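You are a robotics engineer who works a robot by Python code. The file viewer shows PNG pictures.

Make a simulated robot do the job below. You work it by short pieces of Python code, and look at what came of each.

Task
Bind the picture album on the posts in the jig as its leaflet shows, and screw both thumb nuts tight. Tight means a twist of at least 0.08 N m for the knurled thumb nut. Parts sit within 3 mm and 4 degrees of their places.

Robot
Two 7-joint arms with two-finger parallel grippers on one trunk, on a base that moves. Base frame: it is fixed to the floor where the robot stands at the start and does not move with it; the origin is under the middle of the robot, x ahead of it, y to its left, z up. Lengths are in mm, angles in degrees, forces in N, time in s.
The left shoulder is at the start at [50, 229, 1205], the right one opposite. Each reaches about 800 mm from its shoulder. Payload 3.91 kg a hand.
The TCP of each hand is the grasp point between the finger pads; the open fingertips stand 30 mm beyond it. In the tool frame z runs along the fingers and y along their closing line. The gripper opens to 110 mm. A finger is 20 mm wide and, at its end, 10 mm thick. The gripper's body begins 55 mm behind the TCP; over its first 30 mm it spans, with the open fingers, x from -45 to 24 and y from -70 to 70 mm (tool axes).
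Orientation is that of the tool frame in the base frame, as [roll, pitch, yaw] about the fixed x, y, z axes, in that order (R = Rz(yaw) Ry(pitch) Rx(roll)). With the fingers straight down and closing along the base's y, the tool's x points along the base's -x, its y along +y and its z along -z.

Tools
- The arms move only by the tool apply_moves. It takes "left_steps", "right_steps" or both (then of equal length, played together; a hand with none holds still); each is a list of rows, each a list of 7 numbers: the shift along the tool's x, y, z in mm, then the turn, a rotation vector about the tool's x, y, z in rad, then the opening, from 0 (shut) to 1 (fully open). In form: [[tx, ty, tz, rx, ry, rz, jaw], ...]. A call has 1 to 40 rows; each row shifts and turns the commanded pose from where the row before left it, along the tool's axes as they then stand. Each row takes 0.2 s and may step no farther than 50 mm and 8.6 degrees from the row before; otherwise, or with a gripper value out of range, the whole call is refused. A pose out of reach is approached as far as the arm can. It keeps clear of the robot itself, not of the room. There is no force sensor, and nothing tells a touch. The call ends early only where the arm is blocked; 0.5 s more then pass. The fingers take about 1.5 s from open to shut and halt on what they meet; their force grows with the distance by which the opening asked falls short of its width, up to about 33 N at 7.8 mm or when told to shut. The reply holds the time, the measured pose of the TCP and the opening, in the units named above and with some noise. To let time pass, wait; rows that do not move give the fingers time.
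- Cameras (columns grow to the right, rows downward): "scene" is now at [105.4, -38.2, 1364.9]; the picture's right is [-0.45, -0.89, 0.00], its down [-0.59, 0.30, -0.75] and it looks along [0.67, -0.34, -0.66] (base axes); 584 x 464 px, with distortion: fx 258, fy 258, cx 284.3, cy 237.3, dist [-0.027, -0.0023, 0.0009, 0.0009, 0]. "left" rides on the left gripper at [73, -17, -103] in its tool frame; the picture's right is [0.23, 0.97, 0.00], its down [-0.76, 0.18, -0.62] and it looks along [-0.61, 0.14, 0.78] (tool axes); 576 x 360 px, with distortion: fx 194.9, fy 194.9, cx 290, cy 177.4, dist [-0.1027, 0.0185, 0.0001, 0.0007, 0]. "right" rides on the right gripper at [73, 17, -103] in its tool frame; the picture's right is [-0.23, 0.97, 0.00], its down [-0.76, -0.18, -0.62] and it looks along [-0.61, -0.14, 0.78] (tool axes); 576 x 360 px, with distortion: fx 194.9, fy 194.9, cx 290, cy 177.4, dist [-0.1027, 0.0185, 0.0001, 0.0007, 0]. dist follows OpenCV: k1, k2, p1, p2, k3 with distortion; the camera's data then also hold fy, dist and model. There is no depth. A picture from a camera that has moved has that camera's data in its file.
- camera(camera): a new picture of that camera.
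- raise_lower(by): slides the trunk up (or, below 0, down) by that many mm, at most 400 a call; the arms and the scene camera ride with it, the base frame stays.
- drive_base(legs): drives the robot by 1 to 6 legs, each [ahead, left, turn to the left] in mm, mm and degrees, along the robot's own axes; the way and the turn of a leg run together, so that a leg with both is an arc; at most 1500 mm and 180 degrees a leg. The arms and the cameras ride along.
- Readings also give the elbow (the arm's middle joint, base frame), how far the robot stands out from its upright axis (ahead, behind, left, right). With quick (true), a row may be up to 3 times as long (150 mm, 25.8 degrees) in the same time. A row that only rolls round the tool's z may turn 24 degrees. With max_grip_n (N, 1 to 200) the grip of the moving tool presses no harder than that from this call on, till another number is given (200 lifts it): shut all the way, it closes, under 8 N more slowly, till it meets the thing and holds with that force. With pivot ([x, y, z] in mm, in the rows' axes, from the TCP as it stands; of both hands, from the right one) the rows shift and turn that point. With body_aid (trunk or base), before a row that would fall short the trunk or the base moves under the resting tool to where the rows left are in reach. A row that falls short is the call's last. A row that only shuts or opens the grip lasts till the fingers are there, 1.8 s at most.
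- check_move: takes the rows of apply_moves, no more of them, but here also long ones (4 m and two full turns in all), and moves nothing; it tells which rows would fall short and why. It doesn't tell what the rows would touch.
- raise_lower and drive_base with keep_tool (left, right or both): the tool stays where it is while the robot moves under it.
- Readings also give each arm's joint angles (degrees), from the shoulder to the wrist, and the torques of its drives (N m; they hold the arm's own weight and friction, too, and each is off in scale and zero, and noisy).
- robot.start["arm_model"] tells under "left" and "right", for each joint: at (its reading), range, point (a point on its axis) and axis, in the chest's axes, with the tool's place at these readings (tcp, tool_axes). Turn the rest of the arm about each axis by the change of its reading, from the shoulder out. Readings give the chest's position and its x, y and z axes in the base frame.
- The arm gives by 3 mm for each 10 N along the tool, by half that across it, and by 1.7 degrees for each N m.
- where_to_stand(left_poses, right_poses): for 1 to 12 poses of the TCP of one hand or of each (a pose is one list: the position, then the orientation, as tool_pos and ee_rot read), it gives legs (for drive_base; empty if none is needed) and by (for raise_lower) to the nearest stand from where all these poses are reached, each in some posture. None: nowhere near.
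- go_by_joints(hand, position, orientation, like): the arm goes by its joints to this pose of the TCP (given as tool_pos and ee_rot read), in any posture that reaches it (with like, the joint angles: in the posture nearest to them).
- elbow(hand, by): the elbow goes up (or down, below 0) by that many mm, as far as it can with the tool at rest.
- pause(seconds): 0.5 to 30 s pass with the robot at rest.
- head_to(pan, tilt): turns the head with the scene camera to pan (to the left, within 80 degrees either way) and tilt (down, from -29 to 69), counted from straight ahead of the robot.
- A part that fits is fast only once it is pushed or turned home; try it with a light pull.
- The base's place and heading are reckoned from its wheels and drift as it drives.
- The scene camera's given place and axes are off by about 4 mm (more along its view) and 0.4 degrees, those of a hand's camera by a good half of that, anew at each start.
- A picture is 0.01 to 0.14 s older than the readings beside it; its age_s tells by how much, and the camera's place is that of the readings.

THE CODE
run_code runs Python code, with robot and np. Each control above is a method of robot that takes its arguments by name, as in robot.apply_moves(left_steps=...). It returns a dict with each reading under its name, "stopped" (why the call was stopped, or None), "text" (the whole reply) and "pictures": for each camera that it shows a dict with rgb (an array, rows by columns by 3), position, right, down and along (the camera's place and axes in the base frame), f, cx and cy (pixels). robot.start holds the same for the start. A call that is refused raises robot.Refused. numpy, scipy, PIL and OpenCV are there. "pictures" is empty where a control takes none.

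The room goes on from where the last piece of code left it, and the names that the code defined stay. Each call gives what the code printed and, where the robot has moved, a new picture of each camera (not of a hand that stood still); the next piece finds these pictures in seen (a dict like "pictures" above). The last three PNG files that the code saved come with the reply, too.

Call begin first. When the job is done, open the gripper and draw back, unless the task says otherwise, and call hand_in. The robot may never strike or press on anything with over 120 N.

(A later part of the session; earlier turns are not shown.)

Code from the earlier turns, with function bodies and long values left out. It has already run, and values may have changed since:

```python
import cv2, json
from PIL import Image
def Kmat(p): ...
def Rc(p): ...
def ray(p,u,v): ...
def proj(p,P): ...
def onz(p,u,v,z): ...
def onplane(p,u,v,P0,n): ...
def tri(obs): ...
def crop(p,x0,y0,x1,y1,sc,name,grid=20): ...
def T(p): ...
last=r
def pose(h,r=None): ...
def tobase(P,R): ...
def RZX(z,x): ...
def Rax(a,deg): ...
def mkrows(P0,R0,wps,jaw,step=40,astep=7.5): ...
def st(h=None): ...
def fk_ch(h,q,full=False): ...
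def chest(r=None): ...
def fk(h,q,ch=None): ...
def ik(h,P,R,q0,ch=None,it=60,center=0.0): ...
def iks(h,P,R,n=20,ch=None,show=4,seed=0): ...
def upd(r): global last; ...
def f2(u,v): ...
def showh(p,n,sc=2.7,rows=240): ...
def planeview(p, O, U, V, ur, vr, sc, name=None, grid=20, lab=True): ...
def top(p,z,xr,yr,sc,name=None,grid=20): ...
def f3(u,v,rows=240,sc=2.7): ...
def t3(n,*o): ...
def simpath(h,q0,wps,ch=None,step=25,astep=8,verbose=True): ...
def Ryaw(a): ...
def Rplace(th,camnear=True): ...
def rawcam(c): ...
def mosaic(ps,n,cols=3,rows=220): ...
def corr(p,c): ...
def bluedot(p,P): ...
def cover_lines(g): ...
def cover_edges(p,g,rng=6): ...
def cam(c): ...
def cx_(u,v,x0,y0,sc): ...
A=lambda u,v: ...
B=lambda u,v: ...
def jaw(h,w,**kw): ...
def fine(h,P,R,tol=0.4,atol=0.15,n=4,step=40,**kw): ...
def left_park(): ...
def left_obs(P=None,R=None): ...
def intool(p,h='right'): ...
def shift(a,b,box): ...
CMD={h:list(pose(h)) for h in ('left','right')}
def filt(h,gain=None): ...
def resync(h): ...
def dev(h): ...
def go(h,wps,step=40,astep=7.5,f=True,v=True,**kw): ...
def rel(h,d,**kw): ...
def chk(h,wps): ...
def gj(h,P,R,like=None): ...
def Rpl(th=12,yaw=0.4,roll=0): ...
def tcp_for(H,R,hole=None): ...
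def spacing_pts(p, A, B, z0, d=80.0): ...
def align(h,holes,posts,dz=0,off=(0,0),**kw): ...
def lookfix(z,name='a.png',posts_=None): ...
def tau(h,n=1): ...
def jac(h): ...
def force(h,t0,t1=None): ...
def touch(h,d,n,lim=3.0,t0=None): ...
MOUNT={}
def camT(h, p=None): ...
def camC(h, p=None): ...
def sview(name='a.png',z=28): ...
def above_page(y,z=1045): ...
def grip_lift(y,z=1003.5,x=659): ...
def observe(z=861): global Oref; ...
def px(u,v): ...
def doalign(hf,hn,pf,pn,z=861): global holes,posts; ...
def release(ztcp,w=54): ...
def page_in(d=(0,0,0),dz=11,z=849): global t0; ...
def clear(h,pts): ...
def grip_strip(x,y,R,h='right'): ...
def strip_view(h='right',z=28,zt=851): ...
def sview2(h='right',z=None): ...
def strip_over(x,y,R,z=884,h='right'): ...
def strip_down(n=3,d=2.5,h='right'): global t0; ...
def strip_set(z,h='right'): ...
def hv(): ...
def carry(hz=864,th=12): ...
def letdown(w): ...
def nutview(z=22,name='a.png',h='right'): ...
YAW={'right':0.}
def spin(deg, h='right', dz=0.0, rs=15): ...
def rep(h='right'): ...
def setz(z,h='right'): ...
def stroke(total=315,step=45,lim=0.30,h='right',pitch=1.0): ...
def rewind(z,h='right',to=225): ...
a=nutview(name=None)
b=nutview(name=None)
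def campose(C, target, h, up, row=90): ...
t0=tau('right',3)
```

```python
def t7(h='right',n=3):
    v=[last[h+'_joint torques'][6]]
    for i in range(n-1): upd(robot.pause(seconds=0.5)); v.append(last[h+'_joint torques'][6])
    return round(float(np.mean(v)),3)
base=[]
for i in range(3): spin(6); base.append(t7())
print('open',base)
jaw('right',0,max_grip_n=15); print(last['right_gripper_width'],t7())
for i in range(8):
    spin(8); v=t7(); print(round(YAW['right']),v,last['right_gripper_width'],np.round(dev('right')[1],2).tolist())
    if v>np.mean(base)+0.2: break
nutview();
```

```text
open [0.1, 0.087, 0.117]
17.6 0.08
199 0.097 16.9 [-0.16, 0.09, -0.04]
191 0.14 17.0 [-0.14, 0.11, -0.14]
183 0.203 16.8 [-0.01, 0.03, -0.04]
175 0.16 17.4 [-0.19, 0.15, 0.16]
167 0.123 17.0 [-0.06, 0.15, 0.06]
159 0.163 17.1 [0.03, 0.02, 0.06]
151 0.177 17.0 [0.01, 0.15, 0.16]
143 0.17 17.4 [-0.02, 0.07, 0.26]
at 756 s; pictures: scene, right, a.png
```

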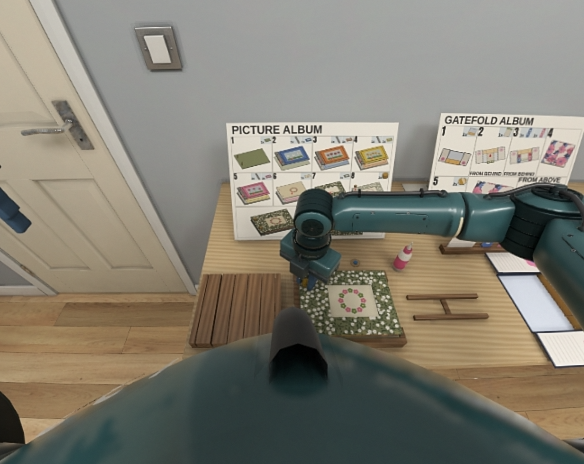

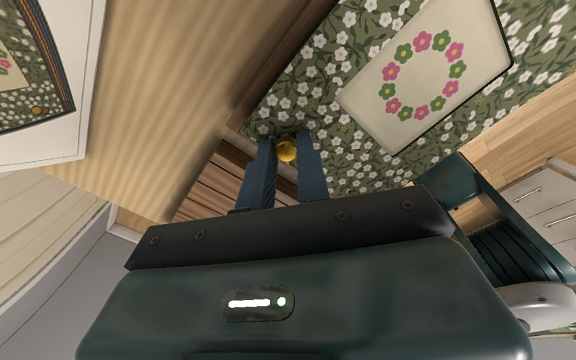

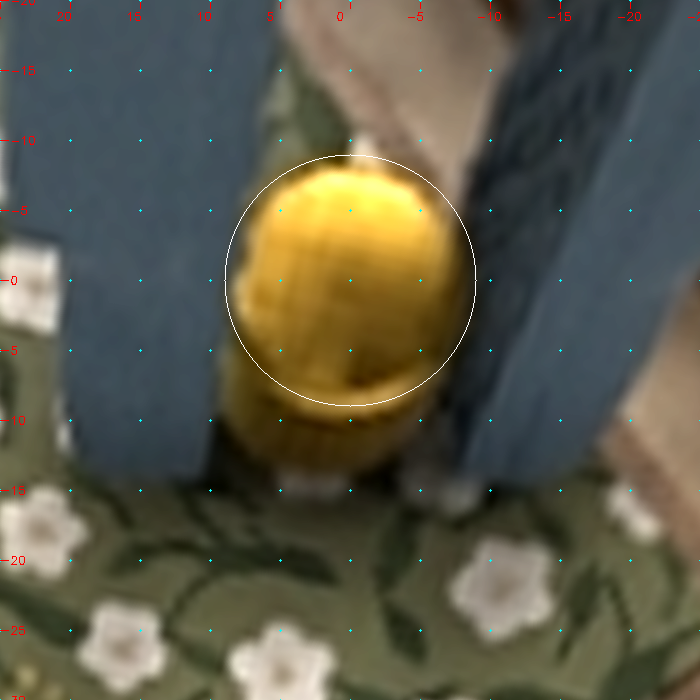

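```python
def nut_ref(h='right'):
    return planeview(camT(h),[0,0,22],[0,1,0],[1,0,0],(14,-14),(-22,26),10,None,0)
def nut_drop(a,b):
    g=lambda x:cv2.cvtColor(x,cv2.COLOR_RGB2GRAY).astype(np.float32)
    A,B=g(a),g(b); yy,xx=np.mgrid[:A.shape[0],:A.shape[1]]; X=yy/10-22;Y=14-xx/10
    out=[]
    for m in ((np.hypot(X-0.5,Y)<9.3),((X<-11)|(X>16.5))&(np.abs(Y)<10)):
        W=np.eye(2,3,dtype=np.float32); cv2.findTransformECC(A,B,W,cv2.MOTION_TRANSLATION,(3,200,1e-6),m.astype(np.uint8),5); out.append(W[:,2]/10)
    print('nut',np.round(out[0],2).tolist(),'cover',np.round(out[1],2).tolist(),'drop %.2f mm'%((out[0][1]-out[1][1])/0.59))
def rewind(h='right',to=225):
    jaw(h,30); upd(robot.pause(seconds=0.5)); spin(YAW[h]-to,h,rs=22)
rewind(); NA=nut_ref()
jaw('right',0,max_grip_n=24); print(last['right_gripper_width'],t7())
out=[]
for i in range(12):
    spin(15); v=last['right_joint torques'][6]; out.append((round(YAW['right']),v,t7(n=2),last['right_gripper_width']))
    if v>0.4: break
print(out)
rewind(); NB=nut_ref(); nut_drop(NA,NB); Image.fromarray(np.hstack([NA,NB])).resize((1120,960)).save('a.png')
```

```text
17.1 0.11
[(210, 0.27, 0.24, 16.9), (195, 0.08, 0.095, 17.1), (180, 0.25, 0.205, 17.1), (165, 0.16, 0.12, 17.1), (150, 0.26, 0.2, 17.2), (135, 0.05, 0.055, 17.2), (120, 0.23, 0.19, 17.0), (105, 0.18, 0.135, 17.0), (90, 0.24, 0.2, 17.0), (75, 0.16, 0.135, 17.0), (60, 0.26, 0.225, 17.1), (45, 0.13, 0.105, 17.1)]
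nut [-0.47999998927116394, -0.4699999988079071] cover [-0.47999998927116394, -0.36000001430511475] drop -0.20 mm
at 782 s; pictures: scene, right, a.png
```

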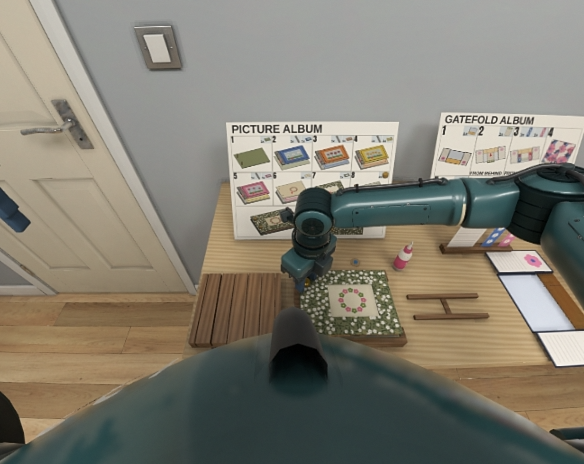

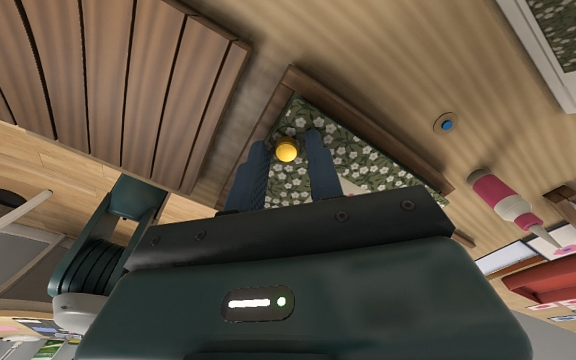

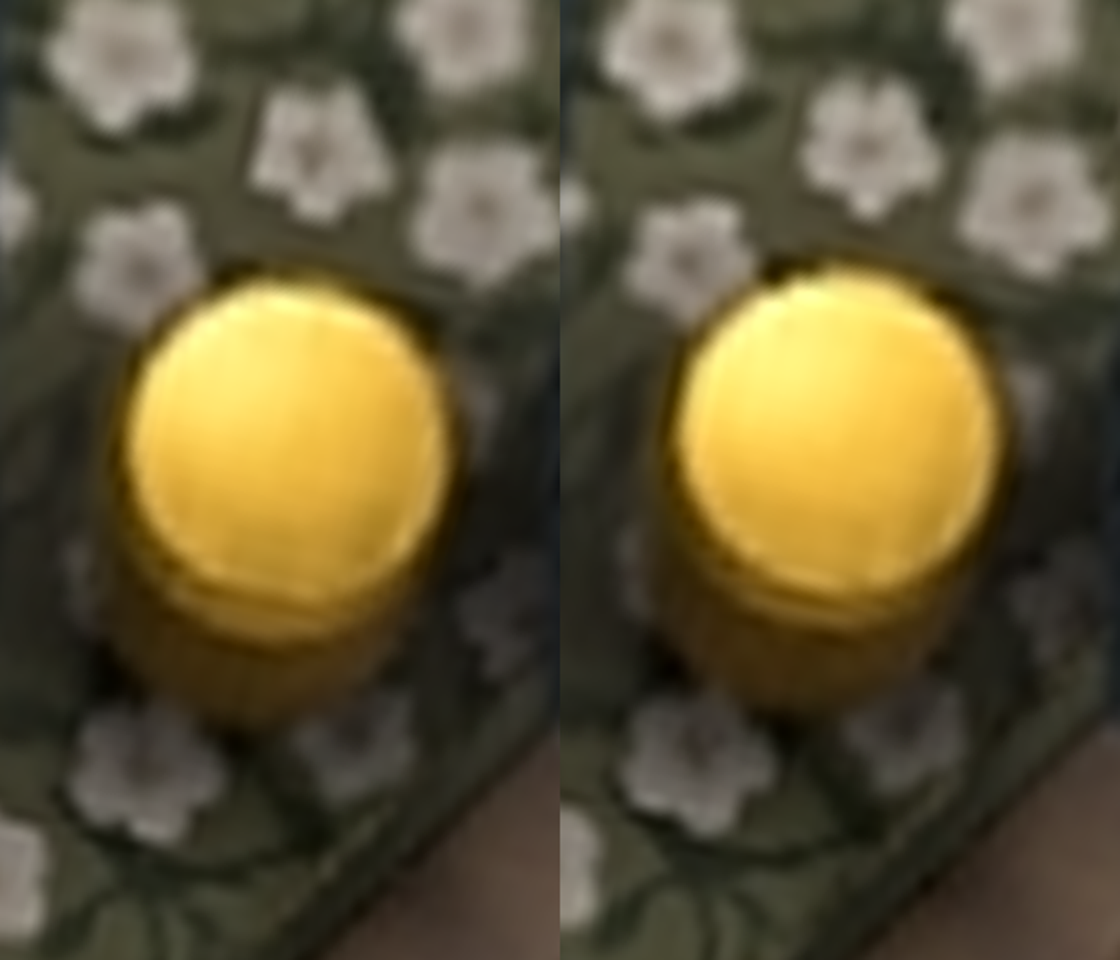

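```python
rel('right',[0,0,45],step=12); spin(225,rs=22)
go('right',[([720,-120,1000],Ryaw(0)),([800,-315,1020],RZX([0.6,0,-1],[-1,0,0])),([880,-315,960],RZX([1,0,-1],[-1,0,0]))],step=30)
F1=camC('right'); showh(F1,'a.png',2.4); st('right')
Rl=RZX([0,-0.5,-1],[0,1,0])
rr=chk('left',[([520,400,1080],Ryaw(250)),([480,380,1000],Rax('x',-25)@Ryaw(265))])
```

```text
right -> [700.1 -15.5 922.3] dev [ 0.4 -2.1 -0.6] [0.07, -0.0, 0.06]
right -> [ 880. -315.  960.] dev [-0.1  0.9 -1.3] [0.07, 0.2, 0.07]
right P [ 879.9 -314.1  958.7] z [0.705, 0.002, -0.71] x [-0.71, 0.0, -0.705] w 30.3 q [65.6, 63.6, -78.2, 98.4, 44.7, -47.3, 50.0] elb [ 489.6 -464.  1141.1]
every row is in reach
at 790 s; pictures: scene, right, a.png
```

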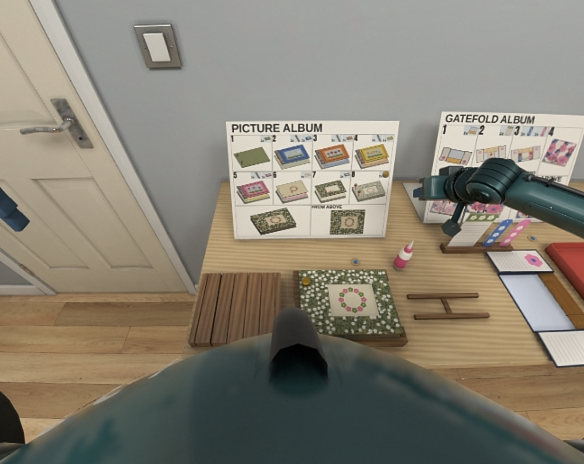

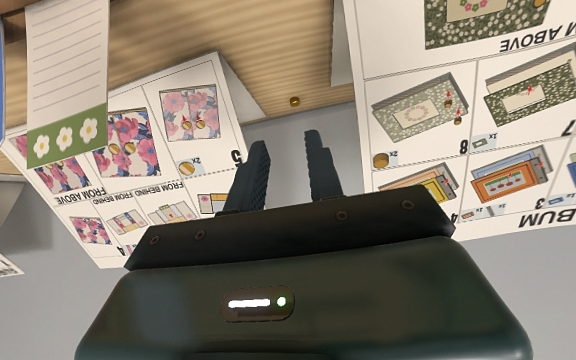

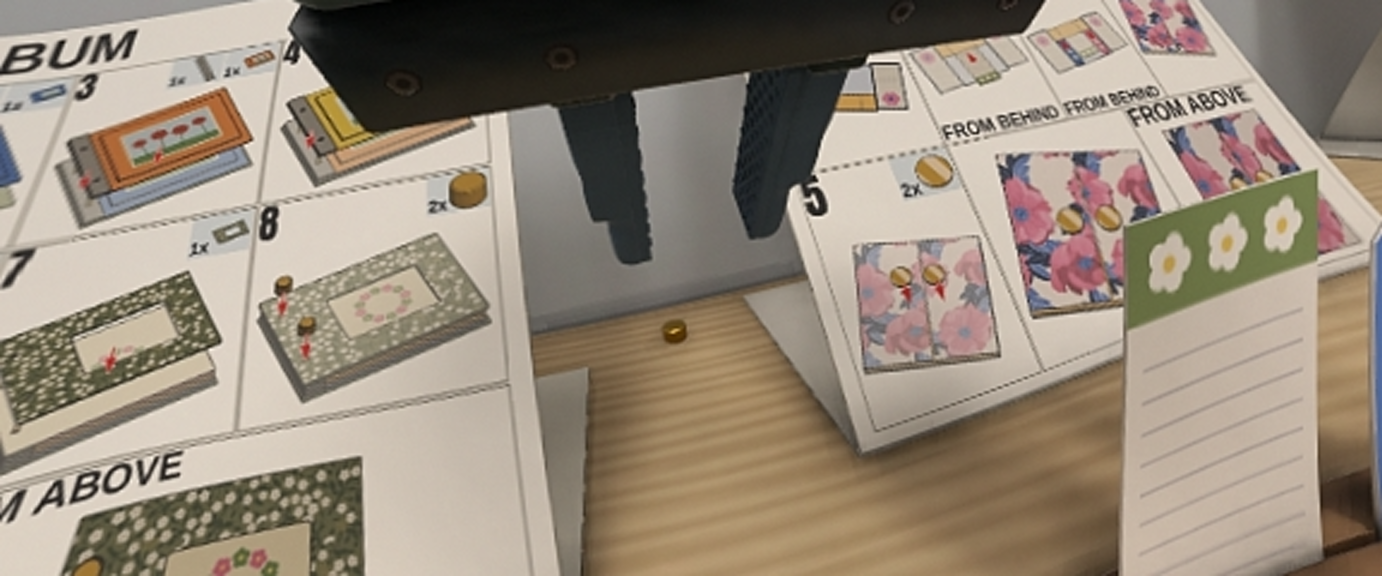

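```python
g=lambda u,v:f3(u,v,240,2.4)
print('nut',onz(F1,*g(675,326),810),'table back',onz(F1,*g(640,309),800),'foot L',onz(F1,*g(587,368),802),'foot R far',onz(F1,*g(745,296),802),'foot R near',onz(F1,*g(860,453),800))
for uv in [(508,120),(525,300),(555,570)]: print('L edge',onplane(F1,*g(*uv),[871,0,800],[-0.866,0,0.5]))
for uv in [(790,192),(825,320)]: print('R edge',onplane(F1,*g(*uv),[930,0,800],[-0.866,0,0.5]))
go('left',[([520,400,1080],Ryaw(250)),([480,380,1000],Rax('x',-25)@Ryaw(265))])
pl=camC('left'); print(pl['position']); planeview(pl,[0,130,0],[1,0,0],[0,0,1],(150,650),(1000,300),1.6,'a.png',50);
```

```text
nut [1082.3 -313.6  810. ] table back [1146.2 -289.8  800. ] foot L [1065.1 -246.3  802. ] foot R far [1121.3 -379.3  802. ] foot R near [ 932.8 -380.4  800. ]
L edge [ 975.6 -247.8  981.2]
L edge [ 935.  -248.2  910.9]
L edge [ 888.9 -247.1  831. ]
R edge [ 997.3 -384.7  916.6]
R edge [ 962.4 -381.9  856.1]
left -> [ 480.  380. 1000.] dev [ 0.  -0.4 -1.1] [-0.12, -0.15, -0.21]
[ 471.9  493.7 1064.6]
at 794 s; pictures: scene, left, a.png
```

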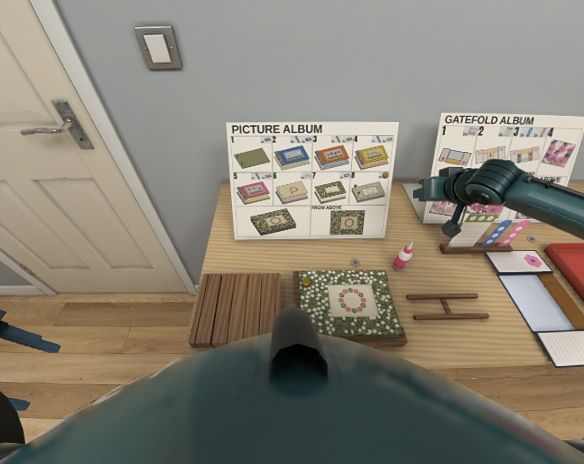

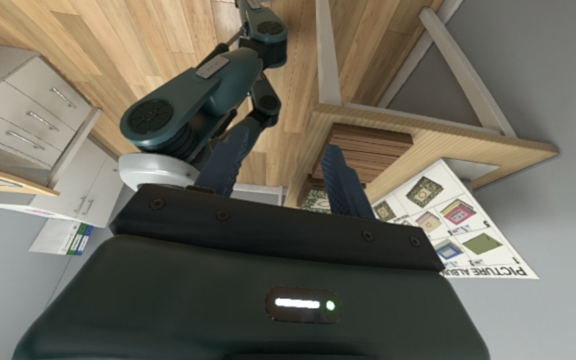

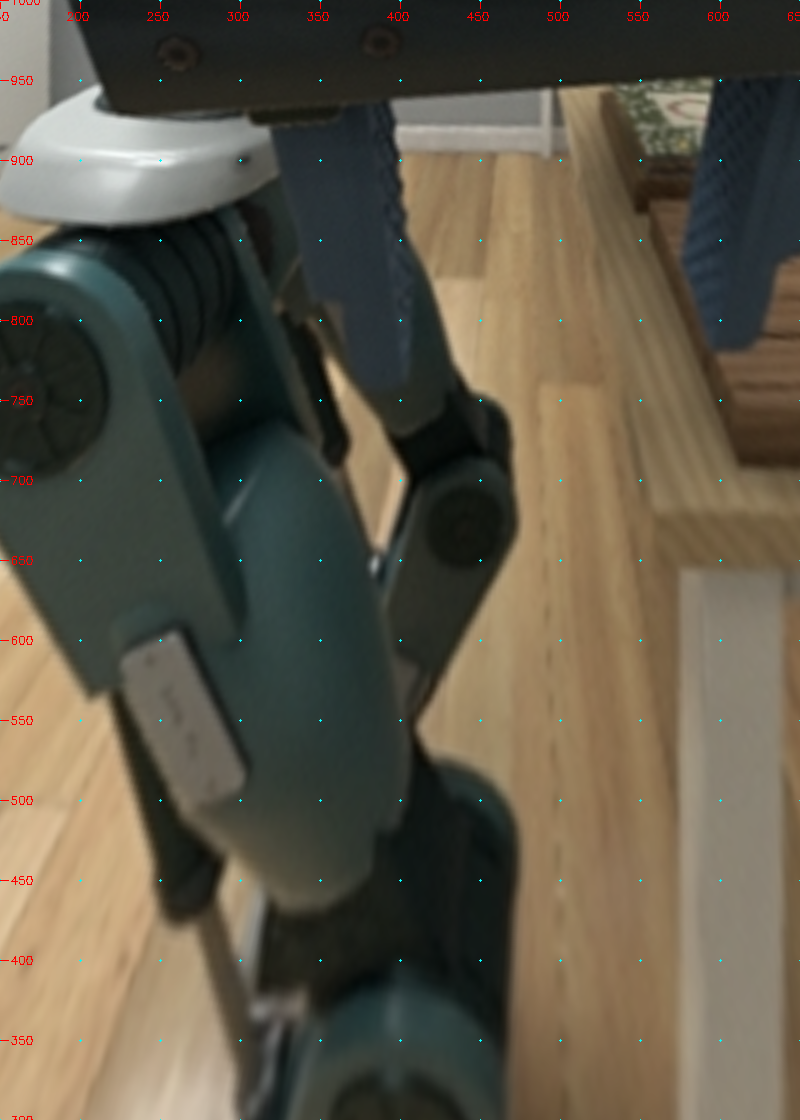

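```python
go('left',[([520,400,1080],Ryaw(250)),([600,430,1130],Ryaw(180))])
R35=RZX([np.sin(np.radians(35)),0,-np.cos(np.radians(35))],[-1,0,0])
go('right',[([800,-300,1020],R35),([720,-215,1040],R35)])
c0=chest()[0]; r=upd(robot.drive_base(legs=[[115,-100,0]])); upd(robot.pause(seconds=1)); print(last['robot x, y, heading'],chest()[0]-c0)
resync('left');resync('right')
for i in range(3): go('right',[([840+8*i,-315,1030-15*i],R35)])
go('right',[([890,-315,950],R35)]); st('right')
F1=camC('right'); showh(F1,'a.png',2.4)
```

```text
left -> [ 600.  430. 1130.] dev [ 0.9  1.1 -1.9] [-0.2, 0.2, -0.1]
right -> [ 720. -215. 1040.] dev [0.3 0.8 0.9] [-0.08, -0.2, -0.06]
STOPPED: stopped in leg 1: the robot was blocked (the scanner: something stands in the base's way); the commanded pose is now the measured one
  >> stopped in leg 1: the robot was blocked (the scanner: something stands in the base's way); the commanded pose is now the measured one
[288.3, -103.0, -23.1] [11.7 -9.2  0.5]
right -> [ 840. -315. 1030.] dev [ 0.2 -0.2  0.8] [0.16, -0.0, 0.01]
right -> [ 848. -315. 1015.] dev [-1.   1.2  0.6] [0.0, 0.0, -0.1]
right -> [ 856. -315. 1000.] dev [ 0.5 -0.3 -0.5] [0.0, 0.0, -0.1]
right -> [ 890. -315.  950.] dev [-0.3  0.6  0.5] [-0.0, 0.0, -0.0]
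right P [ 889.7 -314.4  950.5] z [0.574, -0.0, -0.819] x [-0.819, 0.0, -0.574] w 30.3 q [68.6, 59.2, -78.4, 93.2, 56.1, -55.7, 41.9] elb [ 521.6 -461.2 1145.3]
at 805 s; pictures: scene, right, left, a.png
```

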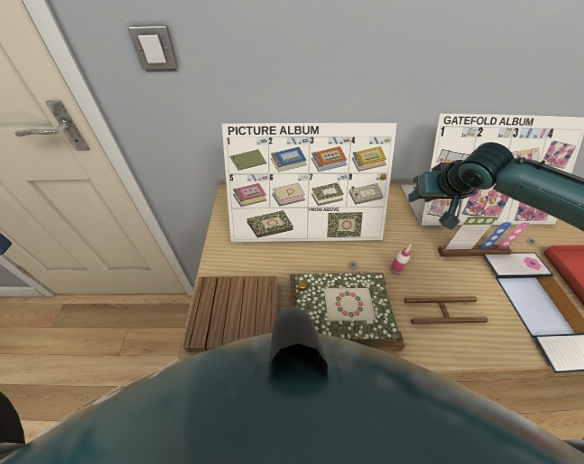

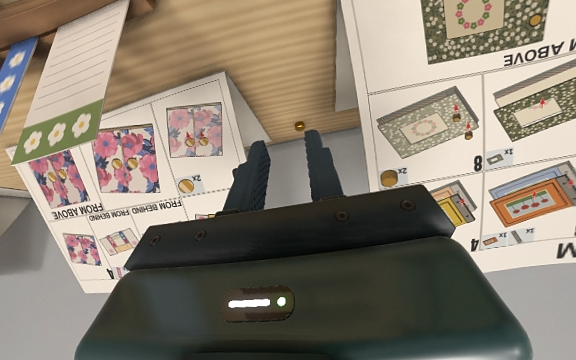

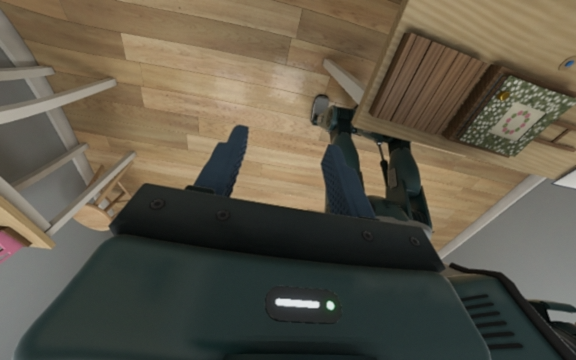

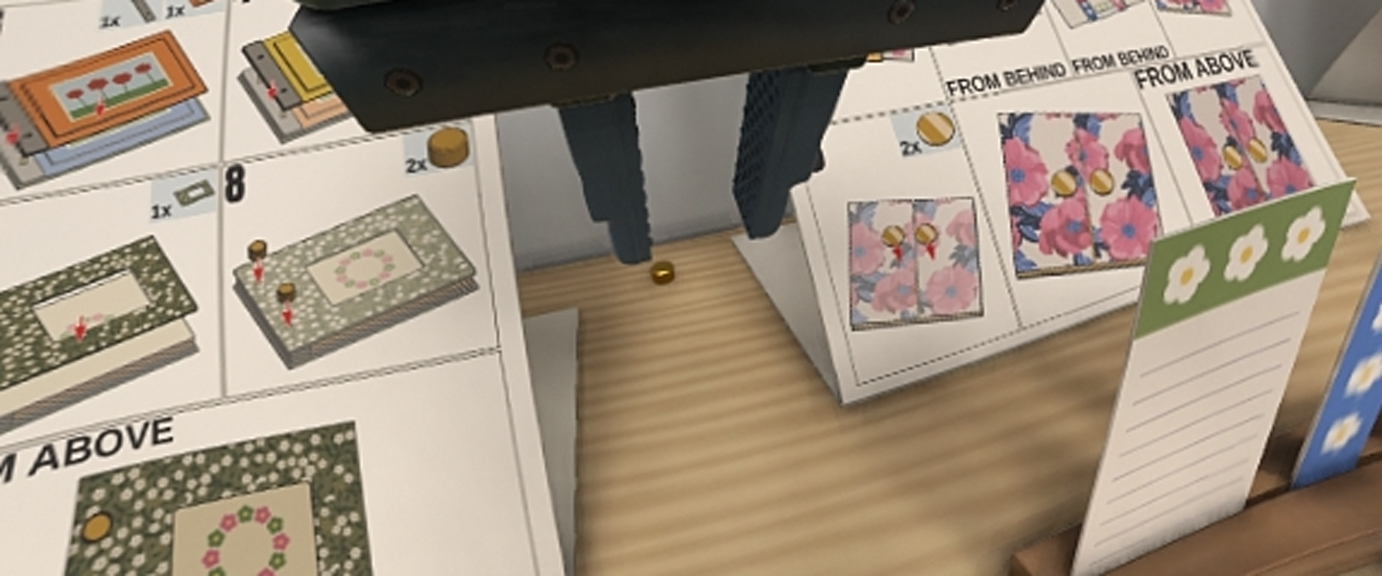

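```python
go('right',[([800,-290,1020],R35),([720,-200,1060],R35)])
c0=chest()[0]; r=upd(robot.drive_base(legs=[[0,-115,0]])); print(last['robot x, y, heading'],chest()[0],last['stands out'])
resync('left');resync('right')
for t in (35,45,55,65):
    R=RZX([np.sin(np.radians(t)),0,-np.cos(np.radians(t))],[-1,0,0]); P=np.array([1080,-314,801.5])-30*R[:,2]-10*R[:,0]
    p,o=tobase(P,R); rr=robot.where_to_stand(right_poses=[p+o]); print(t,P,rr['text'].replace('\n',' | '))
```

```text
right -> [ 720. -200. 1060.] dev [-1.1 -1.4  1. ] [-0.16, -0.1, -0.21]
[241.1, -206.5, -23.2] [ 305.1  -92.7 1205.5] [437.0, 295.0, 601.0, 562.0]
35 [1071.  -314.   831.8] legs: [[0.0, 0.0, 30.0]] | by: -200.0
45 [1065.9 -314.   829.8] legs: [[0.0, 0.0, 30.0]] | by: -100.0
55 [1061.2 -314.   826.9] legs: [[75.0, 0.0, 0.0]] | by: -200.0
65 [1057.  -314.   823.2] legs: [[75.0, 0.0, 0.0]] | by: -200.0
at 809 s; pictures: scene, right, left
```

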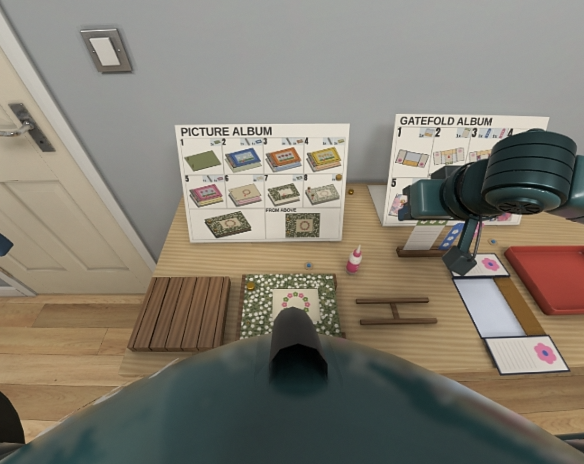

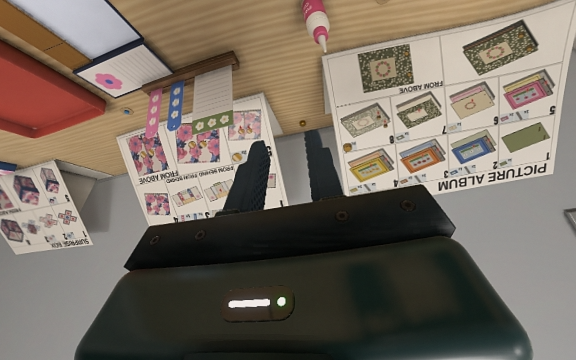

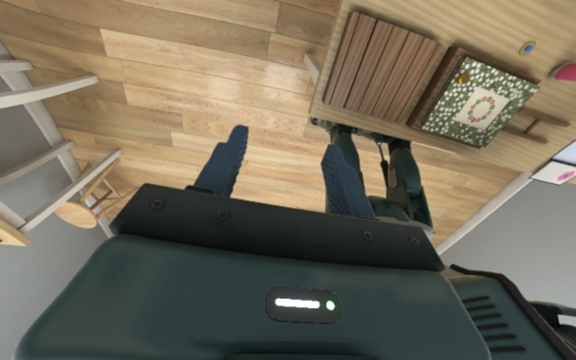

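```python
r=upd(robot.drive_base(legs=[[90,0,0]])); print(last['robot x, y, heading'],chest()[0])
resync('left');resync('right'); st()
```

```text
[323.9, -243.6, -23.2] [ 397.4  -93.6 1205.1]
left P [ 700.8  307.7 1127.8] z [-0.002, -0.005, -1.0] x [1.0, 0.002, -0.002] w 60.4 q [112.9, 91.4, -89.1, 122.8, -76.7, 110.2, 33.8] elb [ 457.1  448.  1212.2]
right P [ 809.1 -315.3 1062. ] z [0.574, -0.001, -0.819] x [-0.819, 0.001, -0.574] w 30.3 q [76.1, 64.8, -72.2, 138.6, 56.6, -86.9, 71.6] elb [ 593.7 -593.7 1176.7]
at 810 s; pictures: scene, right, left
```

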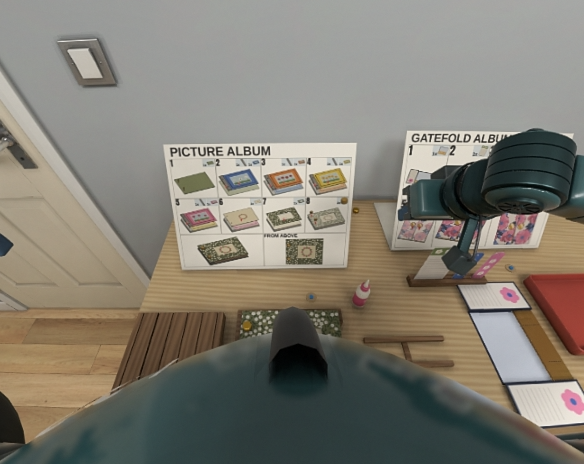

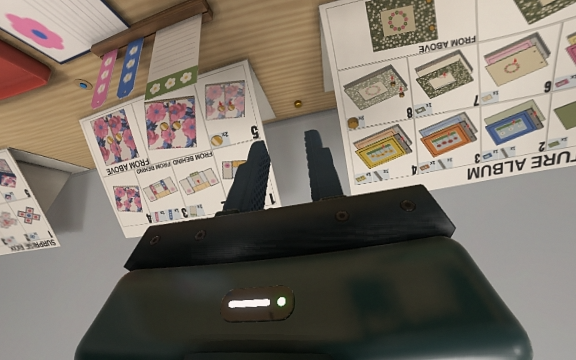

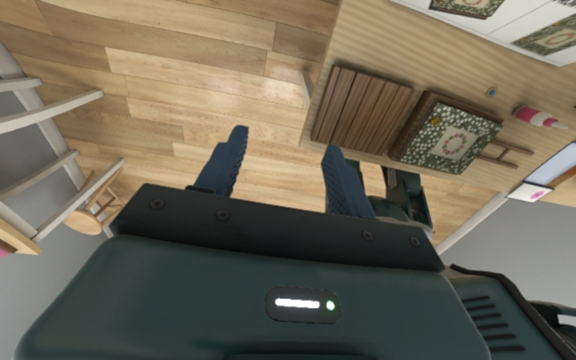

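```python
for i in range(4): go('right',[([830+20*i,-315,1030-28*i],R35)])
st('right'); F1=camC('right'); showh(F1,'a.png',2.4)
wps=[([960,-315,900],R35),([1040,-315,870],R35),([1071,-314,832],R35)]
chk('right',wps); print(simpath('right',last['right_joint angles'],wps)[1:])
top(F1,802,(860,1160),(-420,-210),4,'b.png',10);
```

```text
right -> [ 830. -315. 1030.] dev [-0.7 -1.  -1.5] [-0.08, 0.0, -0.16]
right -> [ 850. -315. 1002.] dev [ 1.  -0.6 -1.7] [-0.08, 0.1, -0.06]
right -> [ 870. -315.  974.] dev [-0.4  1.3  0.3] [-0.0, 0.1, -0.0]
right -> [ 890. -315.  946.] dev [ 1.8 -0.1  1.2] [-0.16, -0.1, -0.21]
right P [ 891.8 -315.1  947.2] z [0.575, -0.004, -0.818] x [-0.818, 0.001, -0.575] w 30.3 q [63.7, 55.9, -79.2, 117.5, 40.0, -71.2, 67.3] elb [ 620.4 -566.8 1126.7]
every row is in reach
    [ 960. -315.  900.] q [ 62.  47. -79.  98.  39. -63.  60.] elb [ 650. -534. 1100.] e 0.0 m 46
    [1040. -315.  870.] q [ 62.  34. -78.  73.  44. -54.  48.] elb [ 687. -480. 1085.] e 0.0 m 57
    [1071. -314.  832.] q [ 61.  26. -77.  56.  46. -46.  41.] elb [ 702. -440. 1071.] e 0.0 m 49
(32.650572466671264, np.float64(6.657222403746159e-13))
at 813 s; pictures: scene, right, a.png, b.png
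```

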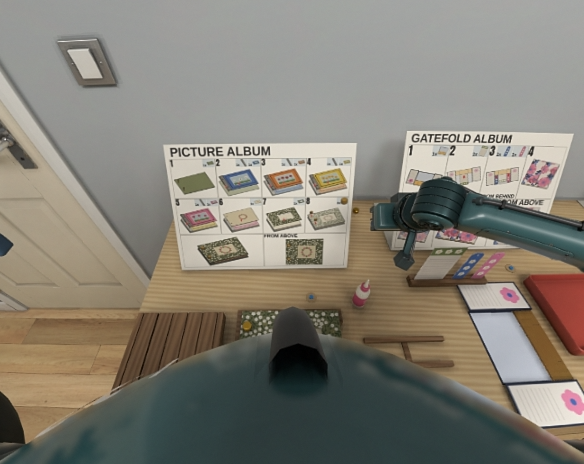

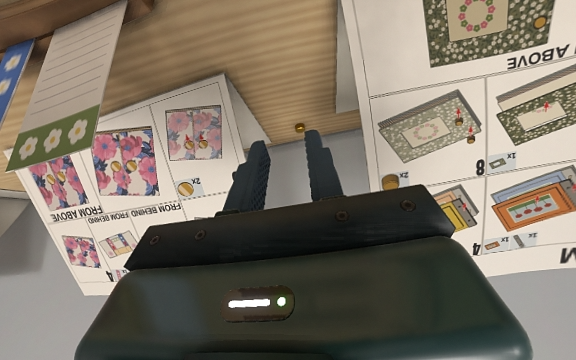

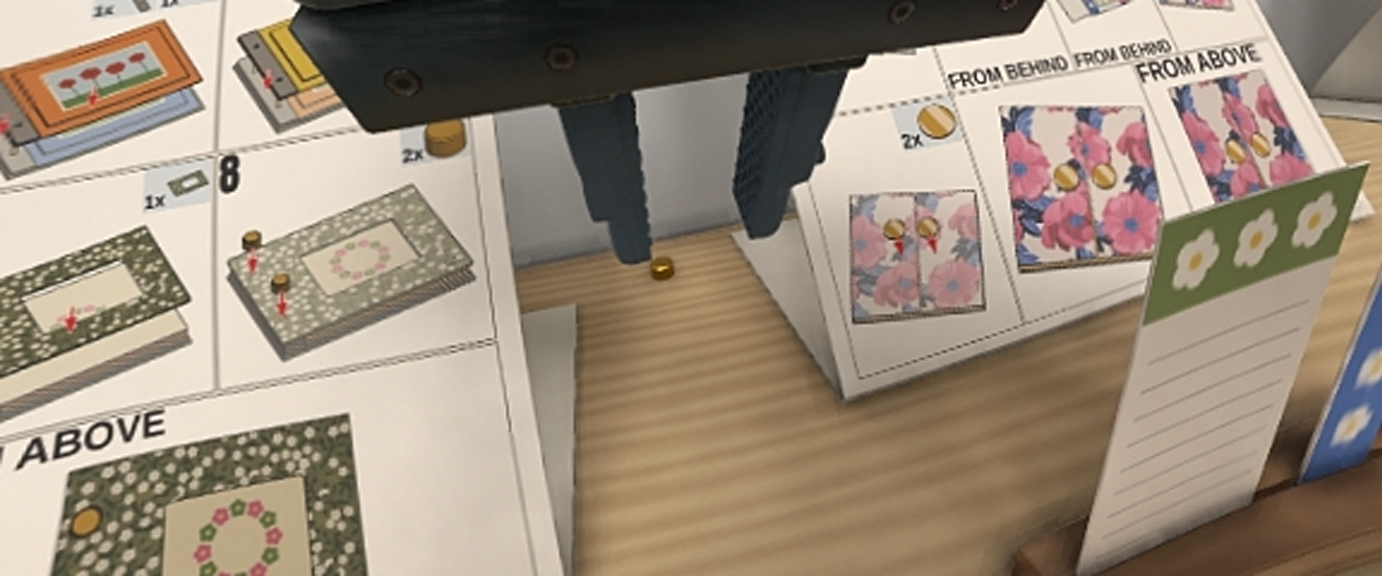

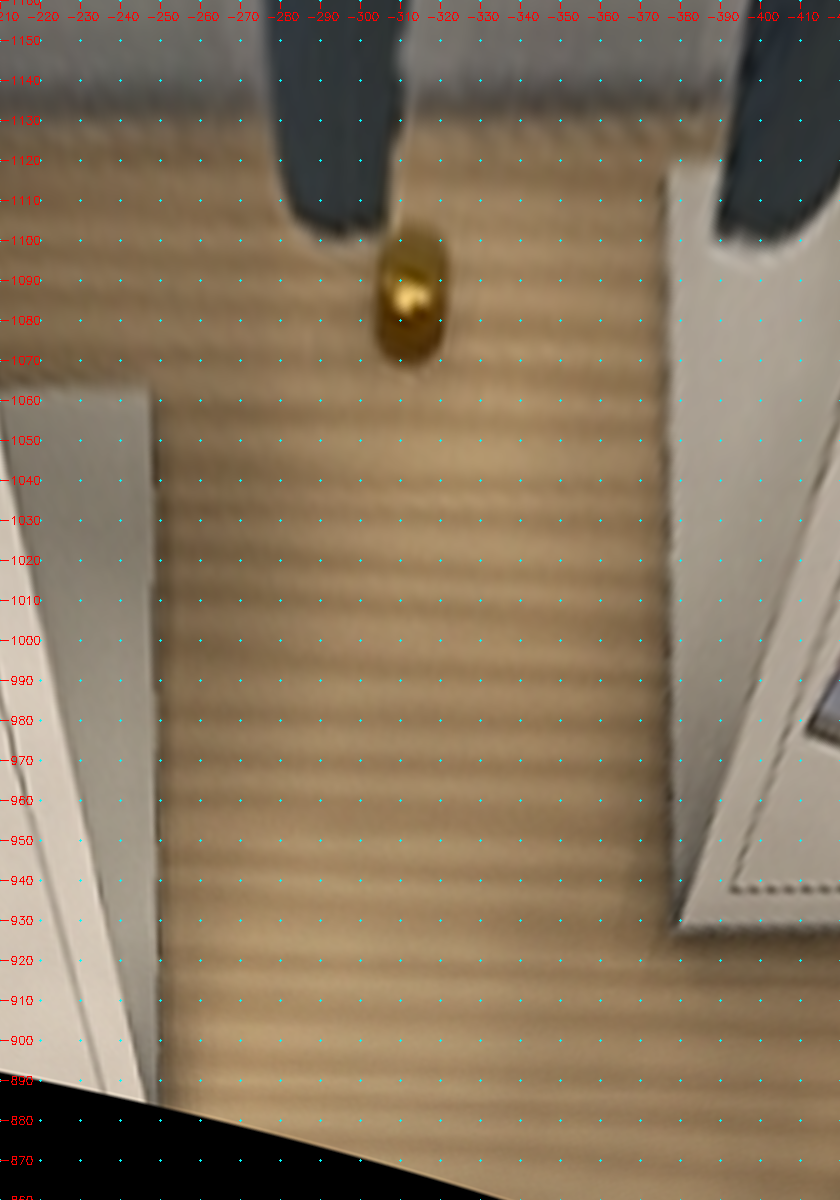

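```python
R40=RZX([np.sin(np.radians(40)),0,-np.cos(np.radians(40))],[-1,0,0])
go('right',[([915,-313,905],R40)],step=20)
def creep(P1,n,h='right'):
    P0=CMD[h][0].copy(); 
    for i in range(1,n+1):
        tp=tau(h); go(h,[(P0+(np.array(P1)-P0)*i/n,CMD[h][1])],step=8,v=False,f=False); d=dev(h)[0]; F=force(h,tp)
        print(CMD[h][0],'dev',d,'dF',F)
        if np.linalg.norm(d)>4.5 or np.linalg.norm(F)>6: raise RuntimeError('contact?')
creep([1045,-313,868],9); st('right')
pc=camC('right'); top(pc,810,(1040,1120),(-350,-275),9,'a.png',5); showh(pc,'b.png',2.2)
```

```text
right -> [ 915. -313.  905.] dev [-0.3  0.4  0.8] [-0.08, 0.1, 0.44]
[ 929.4 -312.9  901. ] dev [0.3 0.8 0.5] dF [-2.3 -0.4  1.5]
[ 943.8 -312.9  896.9] dev [ 1.2  0.9 -0.6] dF [ 0.2 -0.2 -0.4]
[ 958.3 -313.   892.8] dev [-0.1  0.6 -0.3] dF [ 1.5  0.5 -1.3]
[ 972.7 -313.   888.6] dev [1.1 0.5 0.7] dF [ 0.2 -0.2 -0.2]
[ 987.2 -313.   884.5] dev [0.4 0.1 0.2] dF [-0.7 -0.1  0.4]
[1001.6 -313.   880.4] dev [0.9 1.  0.9] dF [ 0.4  0.4 -0.6]
[1016.1 -313.   876.3] dev [-0.  -0.2  0.2] dF [-0.4 -1.   0.3]
[1030.5 -313.   872.1] dev [1.  0.2 1. ] dF [0.3 0.4 0.1]
[1045. -313.  868.] dev [-1.1  1.1  1.2] dF [ 0.6  0.2 -1.2]
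right P [1043.9 -311.9  869.2] z [0.643, 0.004, -0.766] x [-0.766, -0.005, -0.643] w 30.3 q [64.1, 35.1, -83.1, 73.5, 39.1, -48.3, 55.1] elb [ 684.9 -482.7 1090.5]
at 821 s; pictures: scene, right, a.png, b.png
```

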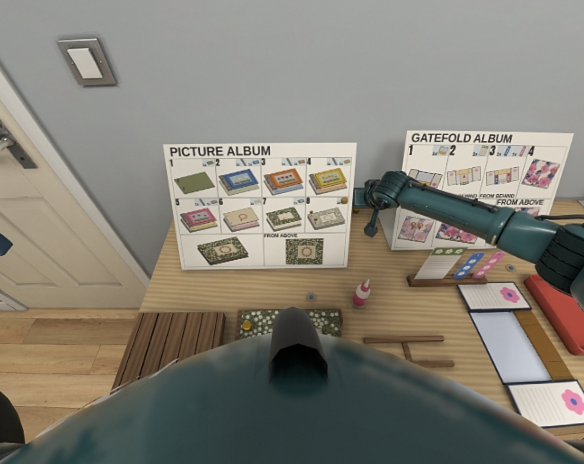

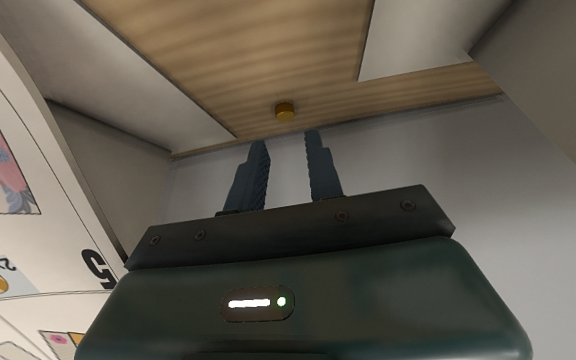

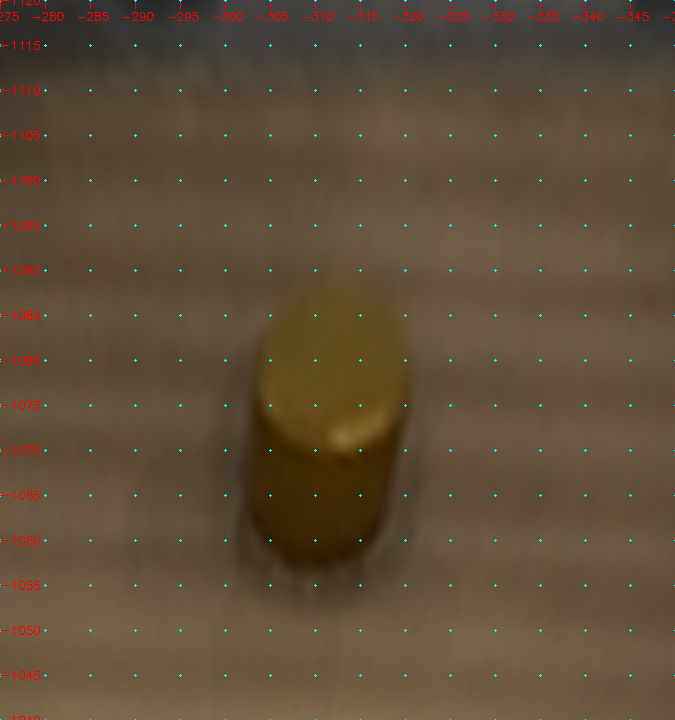

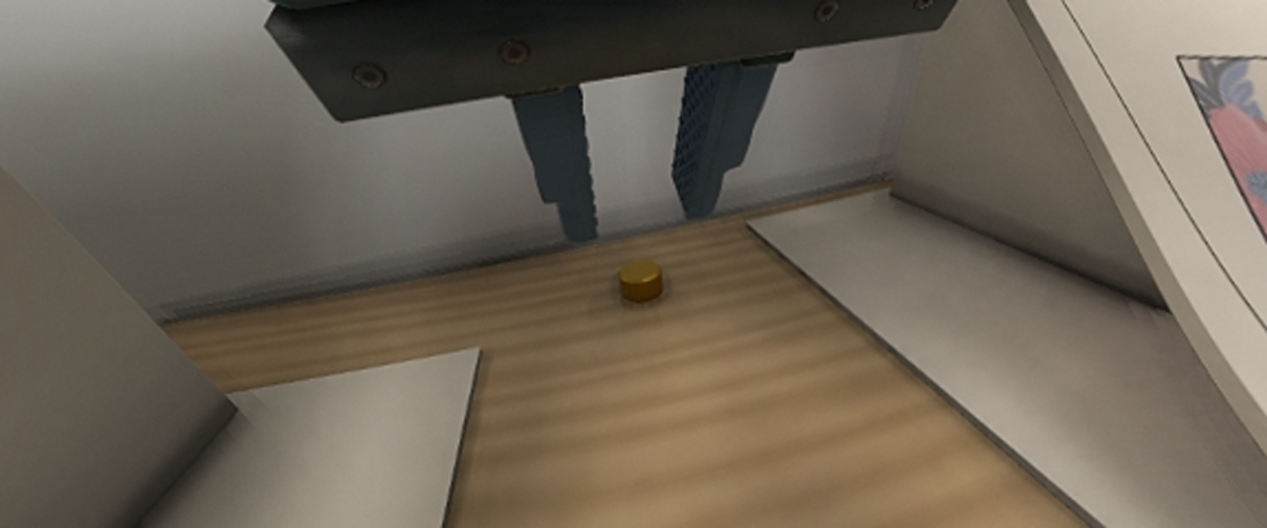

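```python
creep([1066,-312.5,845],2); rel('right',[0,0,-8],step=4,f=False)
t0=tau('right',2); hit=touch('right',[0,0,-1.5],8,lim=3,t0=t0)
if hit:
    rel('right',[0,0,2.5],f=False); a=camT('right'); jaw('right',0,max_grip_n=15); print(last['right_gripper_width']); b=camT('right')
    rel('right',[0,0,22],step=5); print(last['right_gripper_width']); c=camT('right')
    Image.fromarray(cv2.resize(np.hstack([p['rgb'][100:180,245:330] for p in (a,b,c)]),None,fx=6,fy=6,interpolation=cv2.INTER_CUBIC)).save('a.png')
```

```text
[1055.5 -312.8  856.5] dev [ 0.7 -0.  -0.3] dF [-2.4 -0.5  1.9]
[1066.  -312.5  845. ] dev [0.2 0.4 0.9] dF [ 0.7 -0.3 -0.1]
right -> [1066.  -312.5  837. ] dev [-1.   0.1 -0.3] [0.01, -0.02, 0.33]
[1066.  -312.5  835.5] dev [0.9 1.  0.5] F [-1.9 -0.2  1.6]
[1066.  -312.5  834. ] dev [ 0.1 -0.  -0.1] F [-1.  -0.2  0.8]
[1066.  -312.5  832.5] dev [ 0.5 -0.2  1.2] F [-1.8 -0.2  1.6]
[1066.  -312.5  831. ] dev [-0.5  0.4  0.2] F [-0.9 -0.5  0.8]
[1066.  -312.5  829.5] dev [-0.6  0.1 -0. ] F [ 0.1 -0.4  0.5]
[1066.  -312.5  828. ] dev [-0.5  0.1  1.2] F [-2.  -0.5  3.7]
right -> [1066.  -312.5  830.5] dev [-0.6  0.3 -1.2] [-0.06, 0.18, 0.26]
17.1
right -> [1066.  -312.5  852.5] dev [-1.2 -0.7 -0.1] [-0.06, 0.18, 0.26]
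16.9
at 830 s; pictures: scene, right, a.png
```

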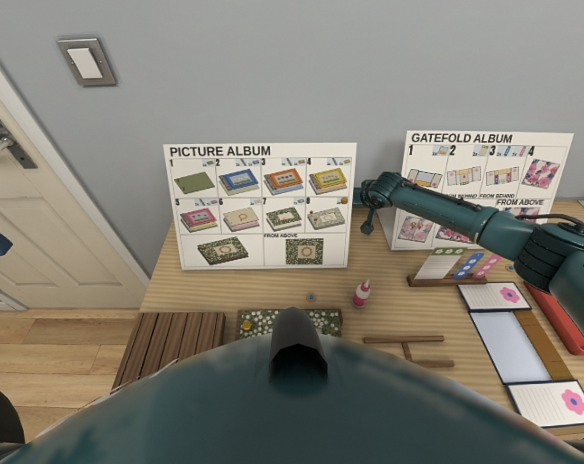

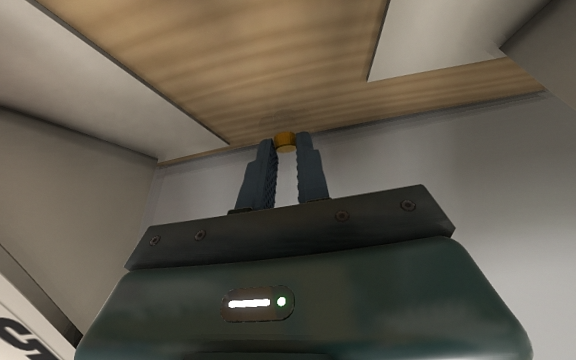

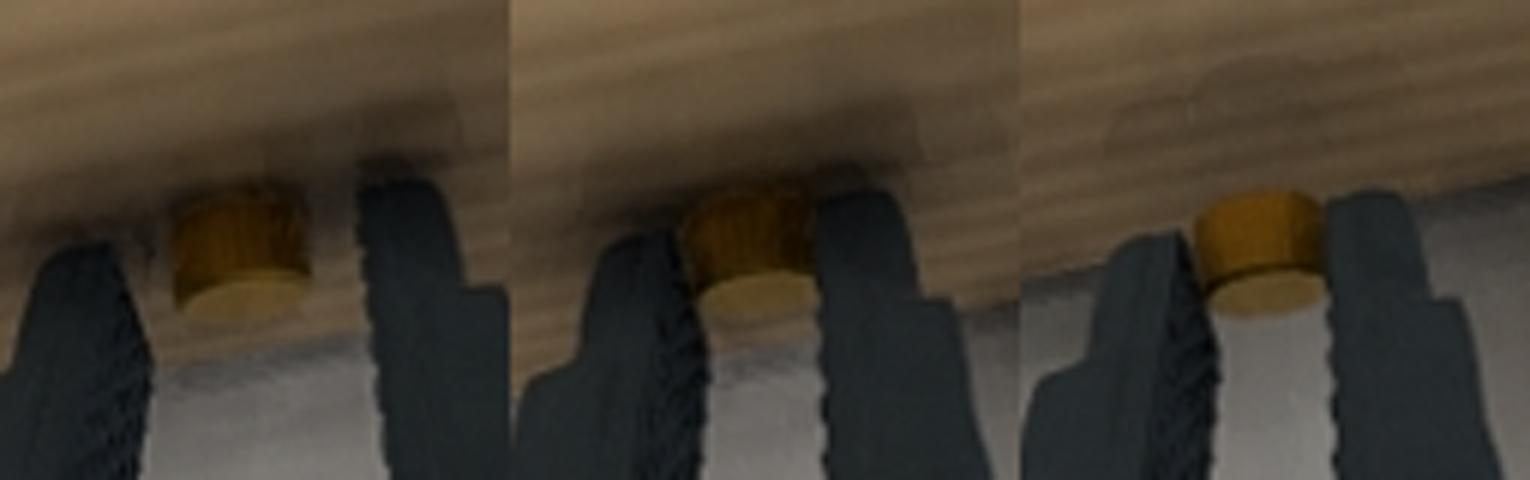

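```python
go('right',[([1045,-313,868],R40),([915,-313,905],R40)],step=12); print(last['right_gripper_width'])
go('right',[([900,-342,905],R40),([858,-342,880],R40),([858,-342,838],R40)],step=12)
t0=tau('right',2); hit=touch('right',[0,0,-1.3],9,lim=2.5,t0=t0)
if hit:
    rel('right',[0,0,0.8],f=False); jaw('right',30); upd(robot.pause(seconds=0.5)); rel('right',[0,0,60],step=10)
    go('right',[([860,-338,960],R40),([872,-338,960],Ryaw(0)),([872,-341,865],Ryaw(0))],step=25)
    pc=camC('right'); top(pc,810,(842,902),(-372,-312),14,'a.png',5); st('right')
```

```text
right -> [ 915. -313.  905.] dev [ 1.1  0.4 -1.4] [-0.08, 0.0, -0.16]
16.9
right -> [ 858. -342.  838.] dev [ 0.  -1.4  0.4] [-0.08, 0.0, -0.16]
[ 858.  -342.2  836.8] dev [ 0.2 -1.4  1.1] F [-1.8 -0.4  1.7]
[ 858.  -342.2  835.5] dev [-0.4  0.9  1.3] F [-1.7 -0.2  1.5]
[ 858.  -342.2  834.2] dev [0.7 0.5 0. ] F [-1.6 -0.6  1.3]
[ 858.  -342.2  832.9] dev [-0.6  0.8  1.3] F [-2.3 -0.5  2. ]
[ 858.  -342.2  831.6] dev [0.5 0.1 0.5] F [-1.9 -0.5  1.9]
[ 858.  -342.2  830.3] dev [0.  1.1 0.9] F [-1.6 -0.5  1.3]
[ 858.  -342.2  829. ] dev [ 1.4 -0.7  0.4] F [-1.5 -0.6  3.2]
right -> [ 858.  -342.2  829.8] dev [ 1.3 -0.6 -0.4] [-0.07, 0.0, -0.24]
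right -> [ 858.  -342.2  889.8] dev [0.8 2.6 0.2] [-0.07, 0.0, -0.24]
right -> [ 872. -341.  865.] dev [-1.3  3.1  0.5] [0.2, -0.2, 0.1]
right P [ 870.7 -337.9  865.5] z [0.003, 0.003, -1.0] x [-1.0, -0.002, -0.003] w 29.7 q [64.1, 47.7, -81.0, 92.8, 72.2, -80.3, 45.3] elb [ 648.8 -536.2 1110.9]
at 847 s; pictures: scene, right, a.png
```

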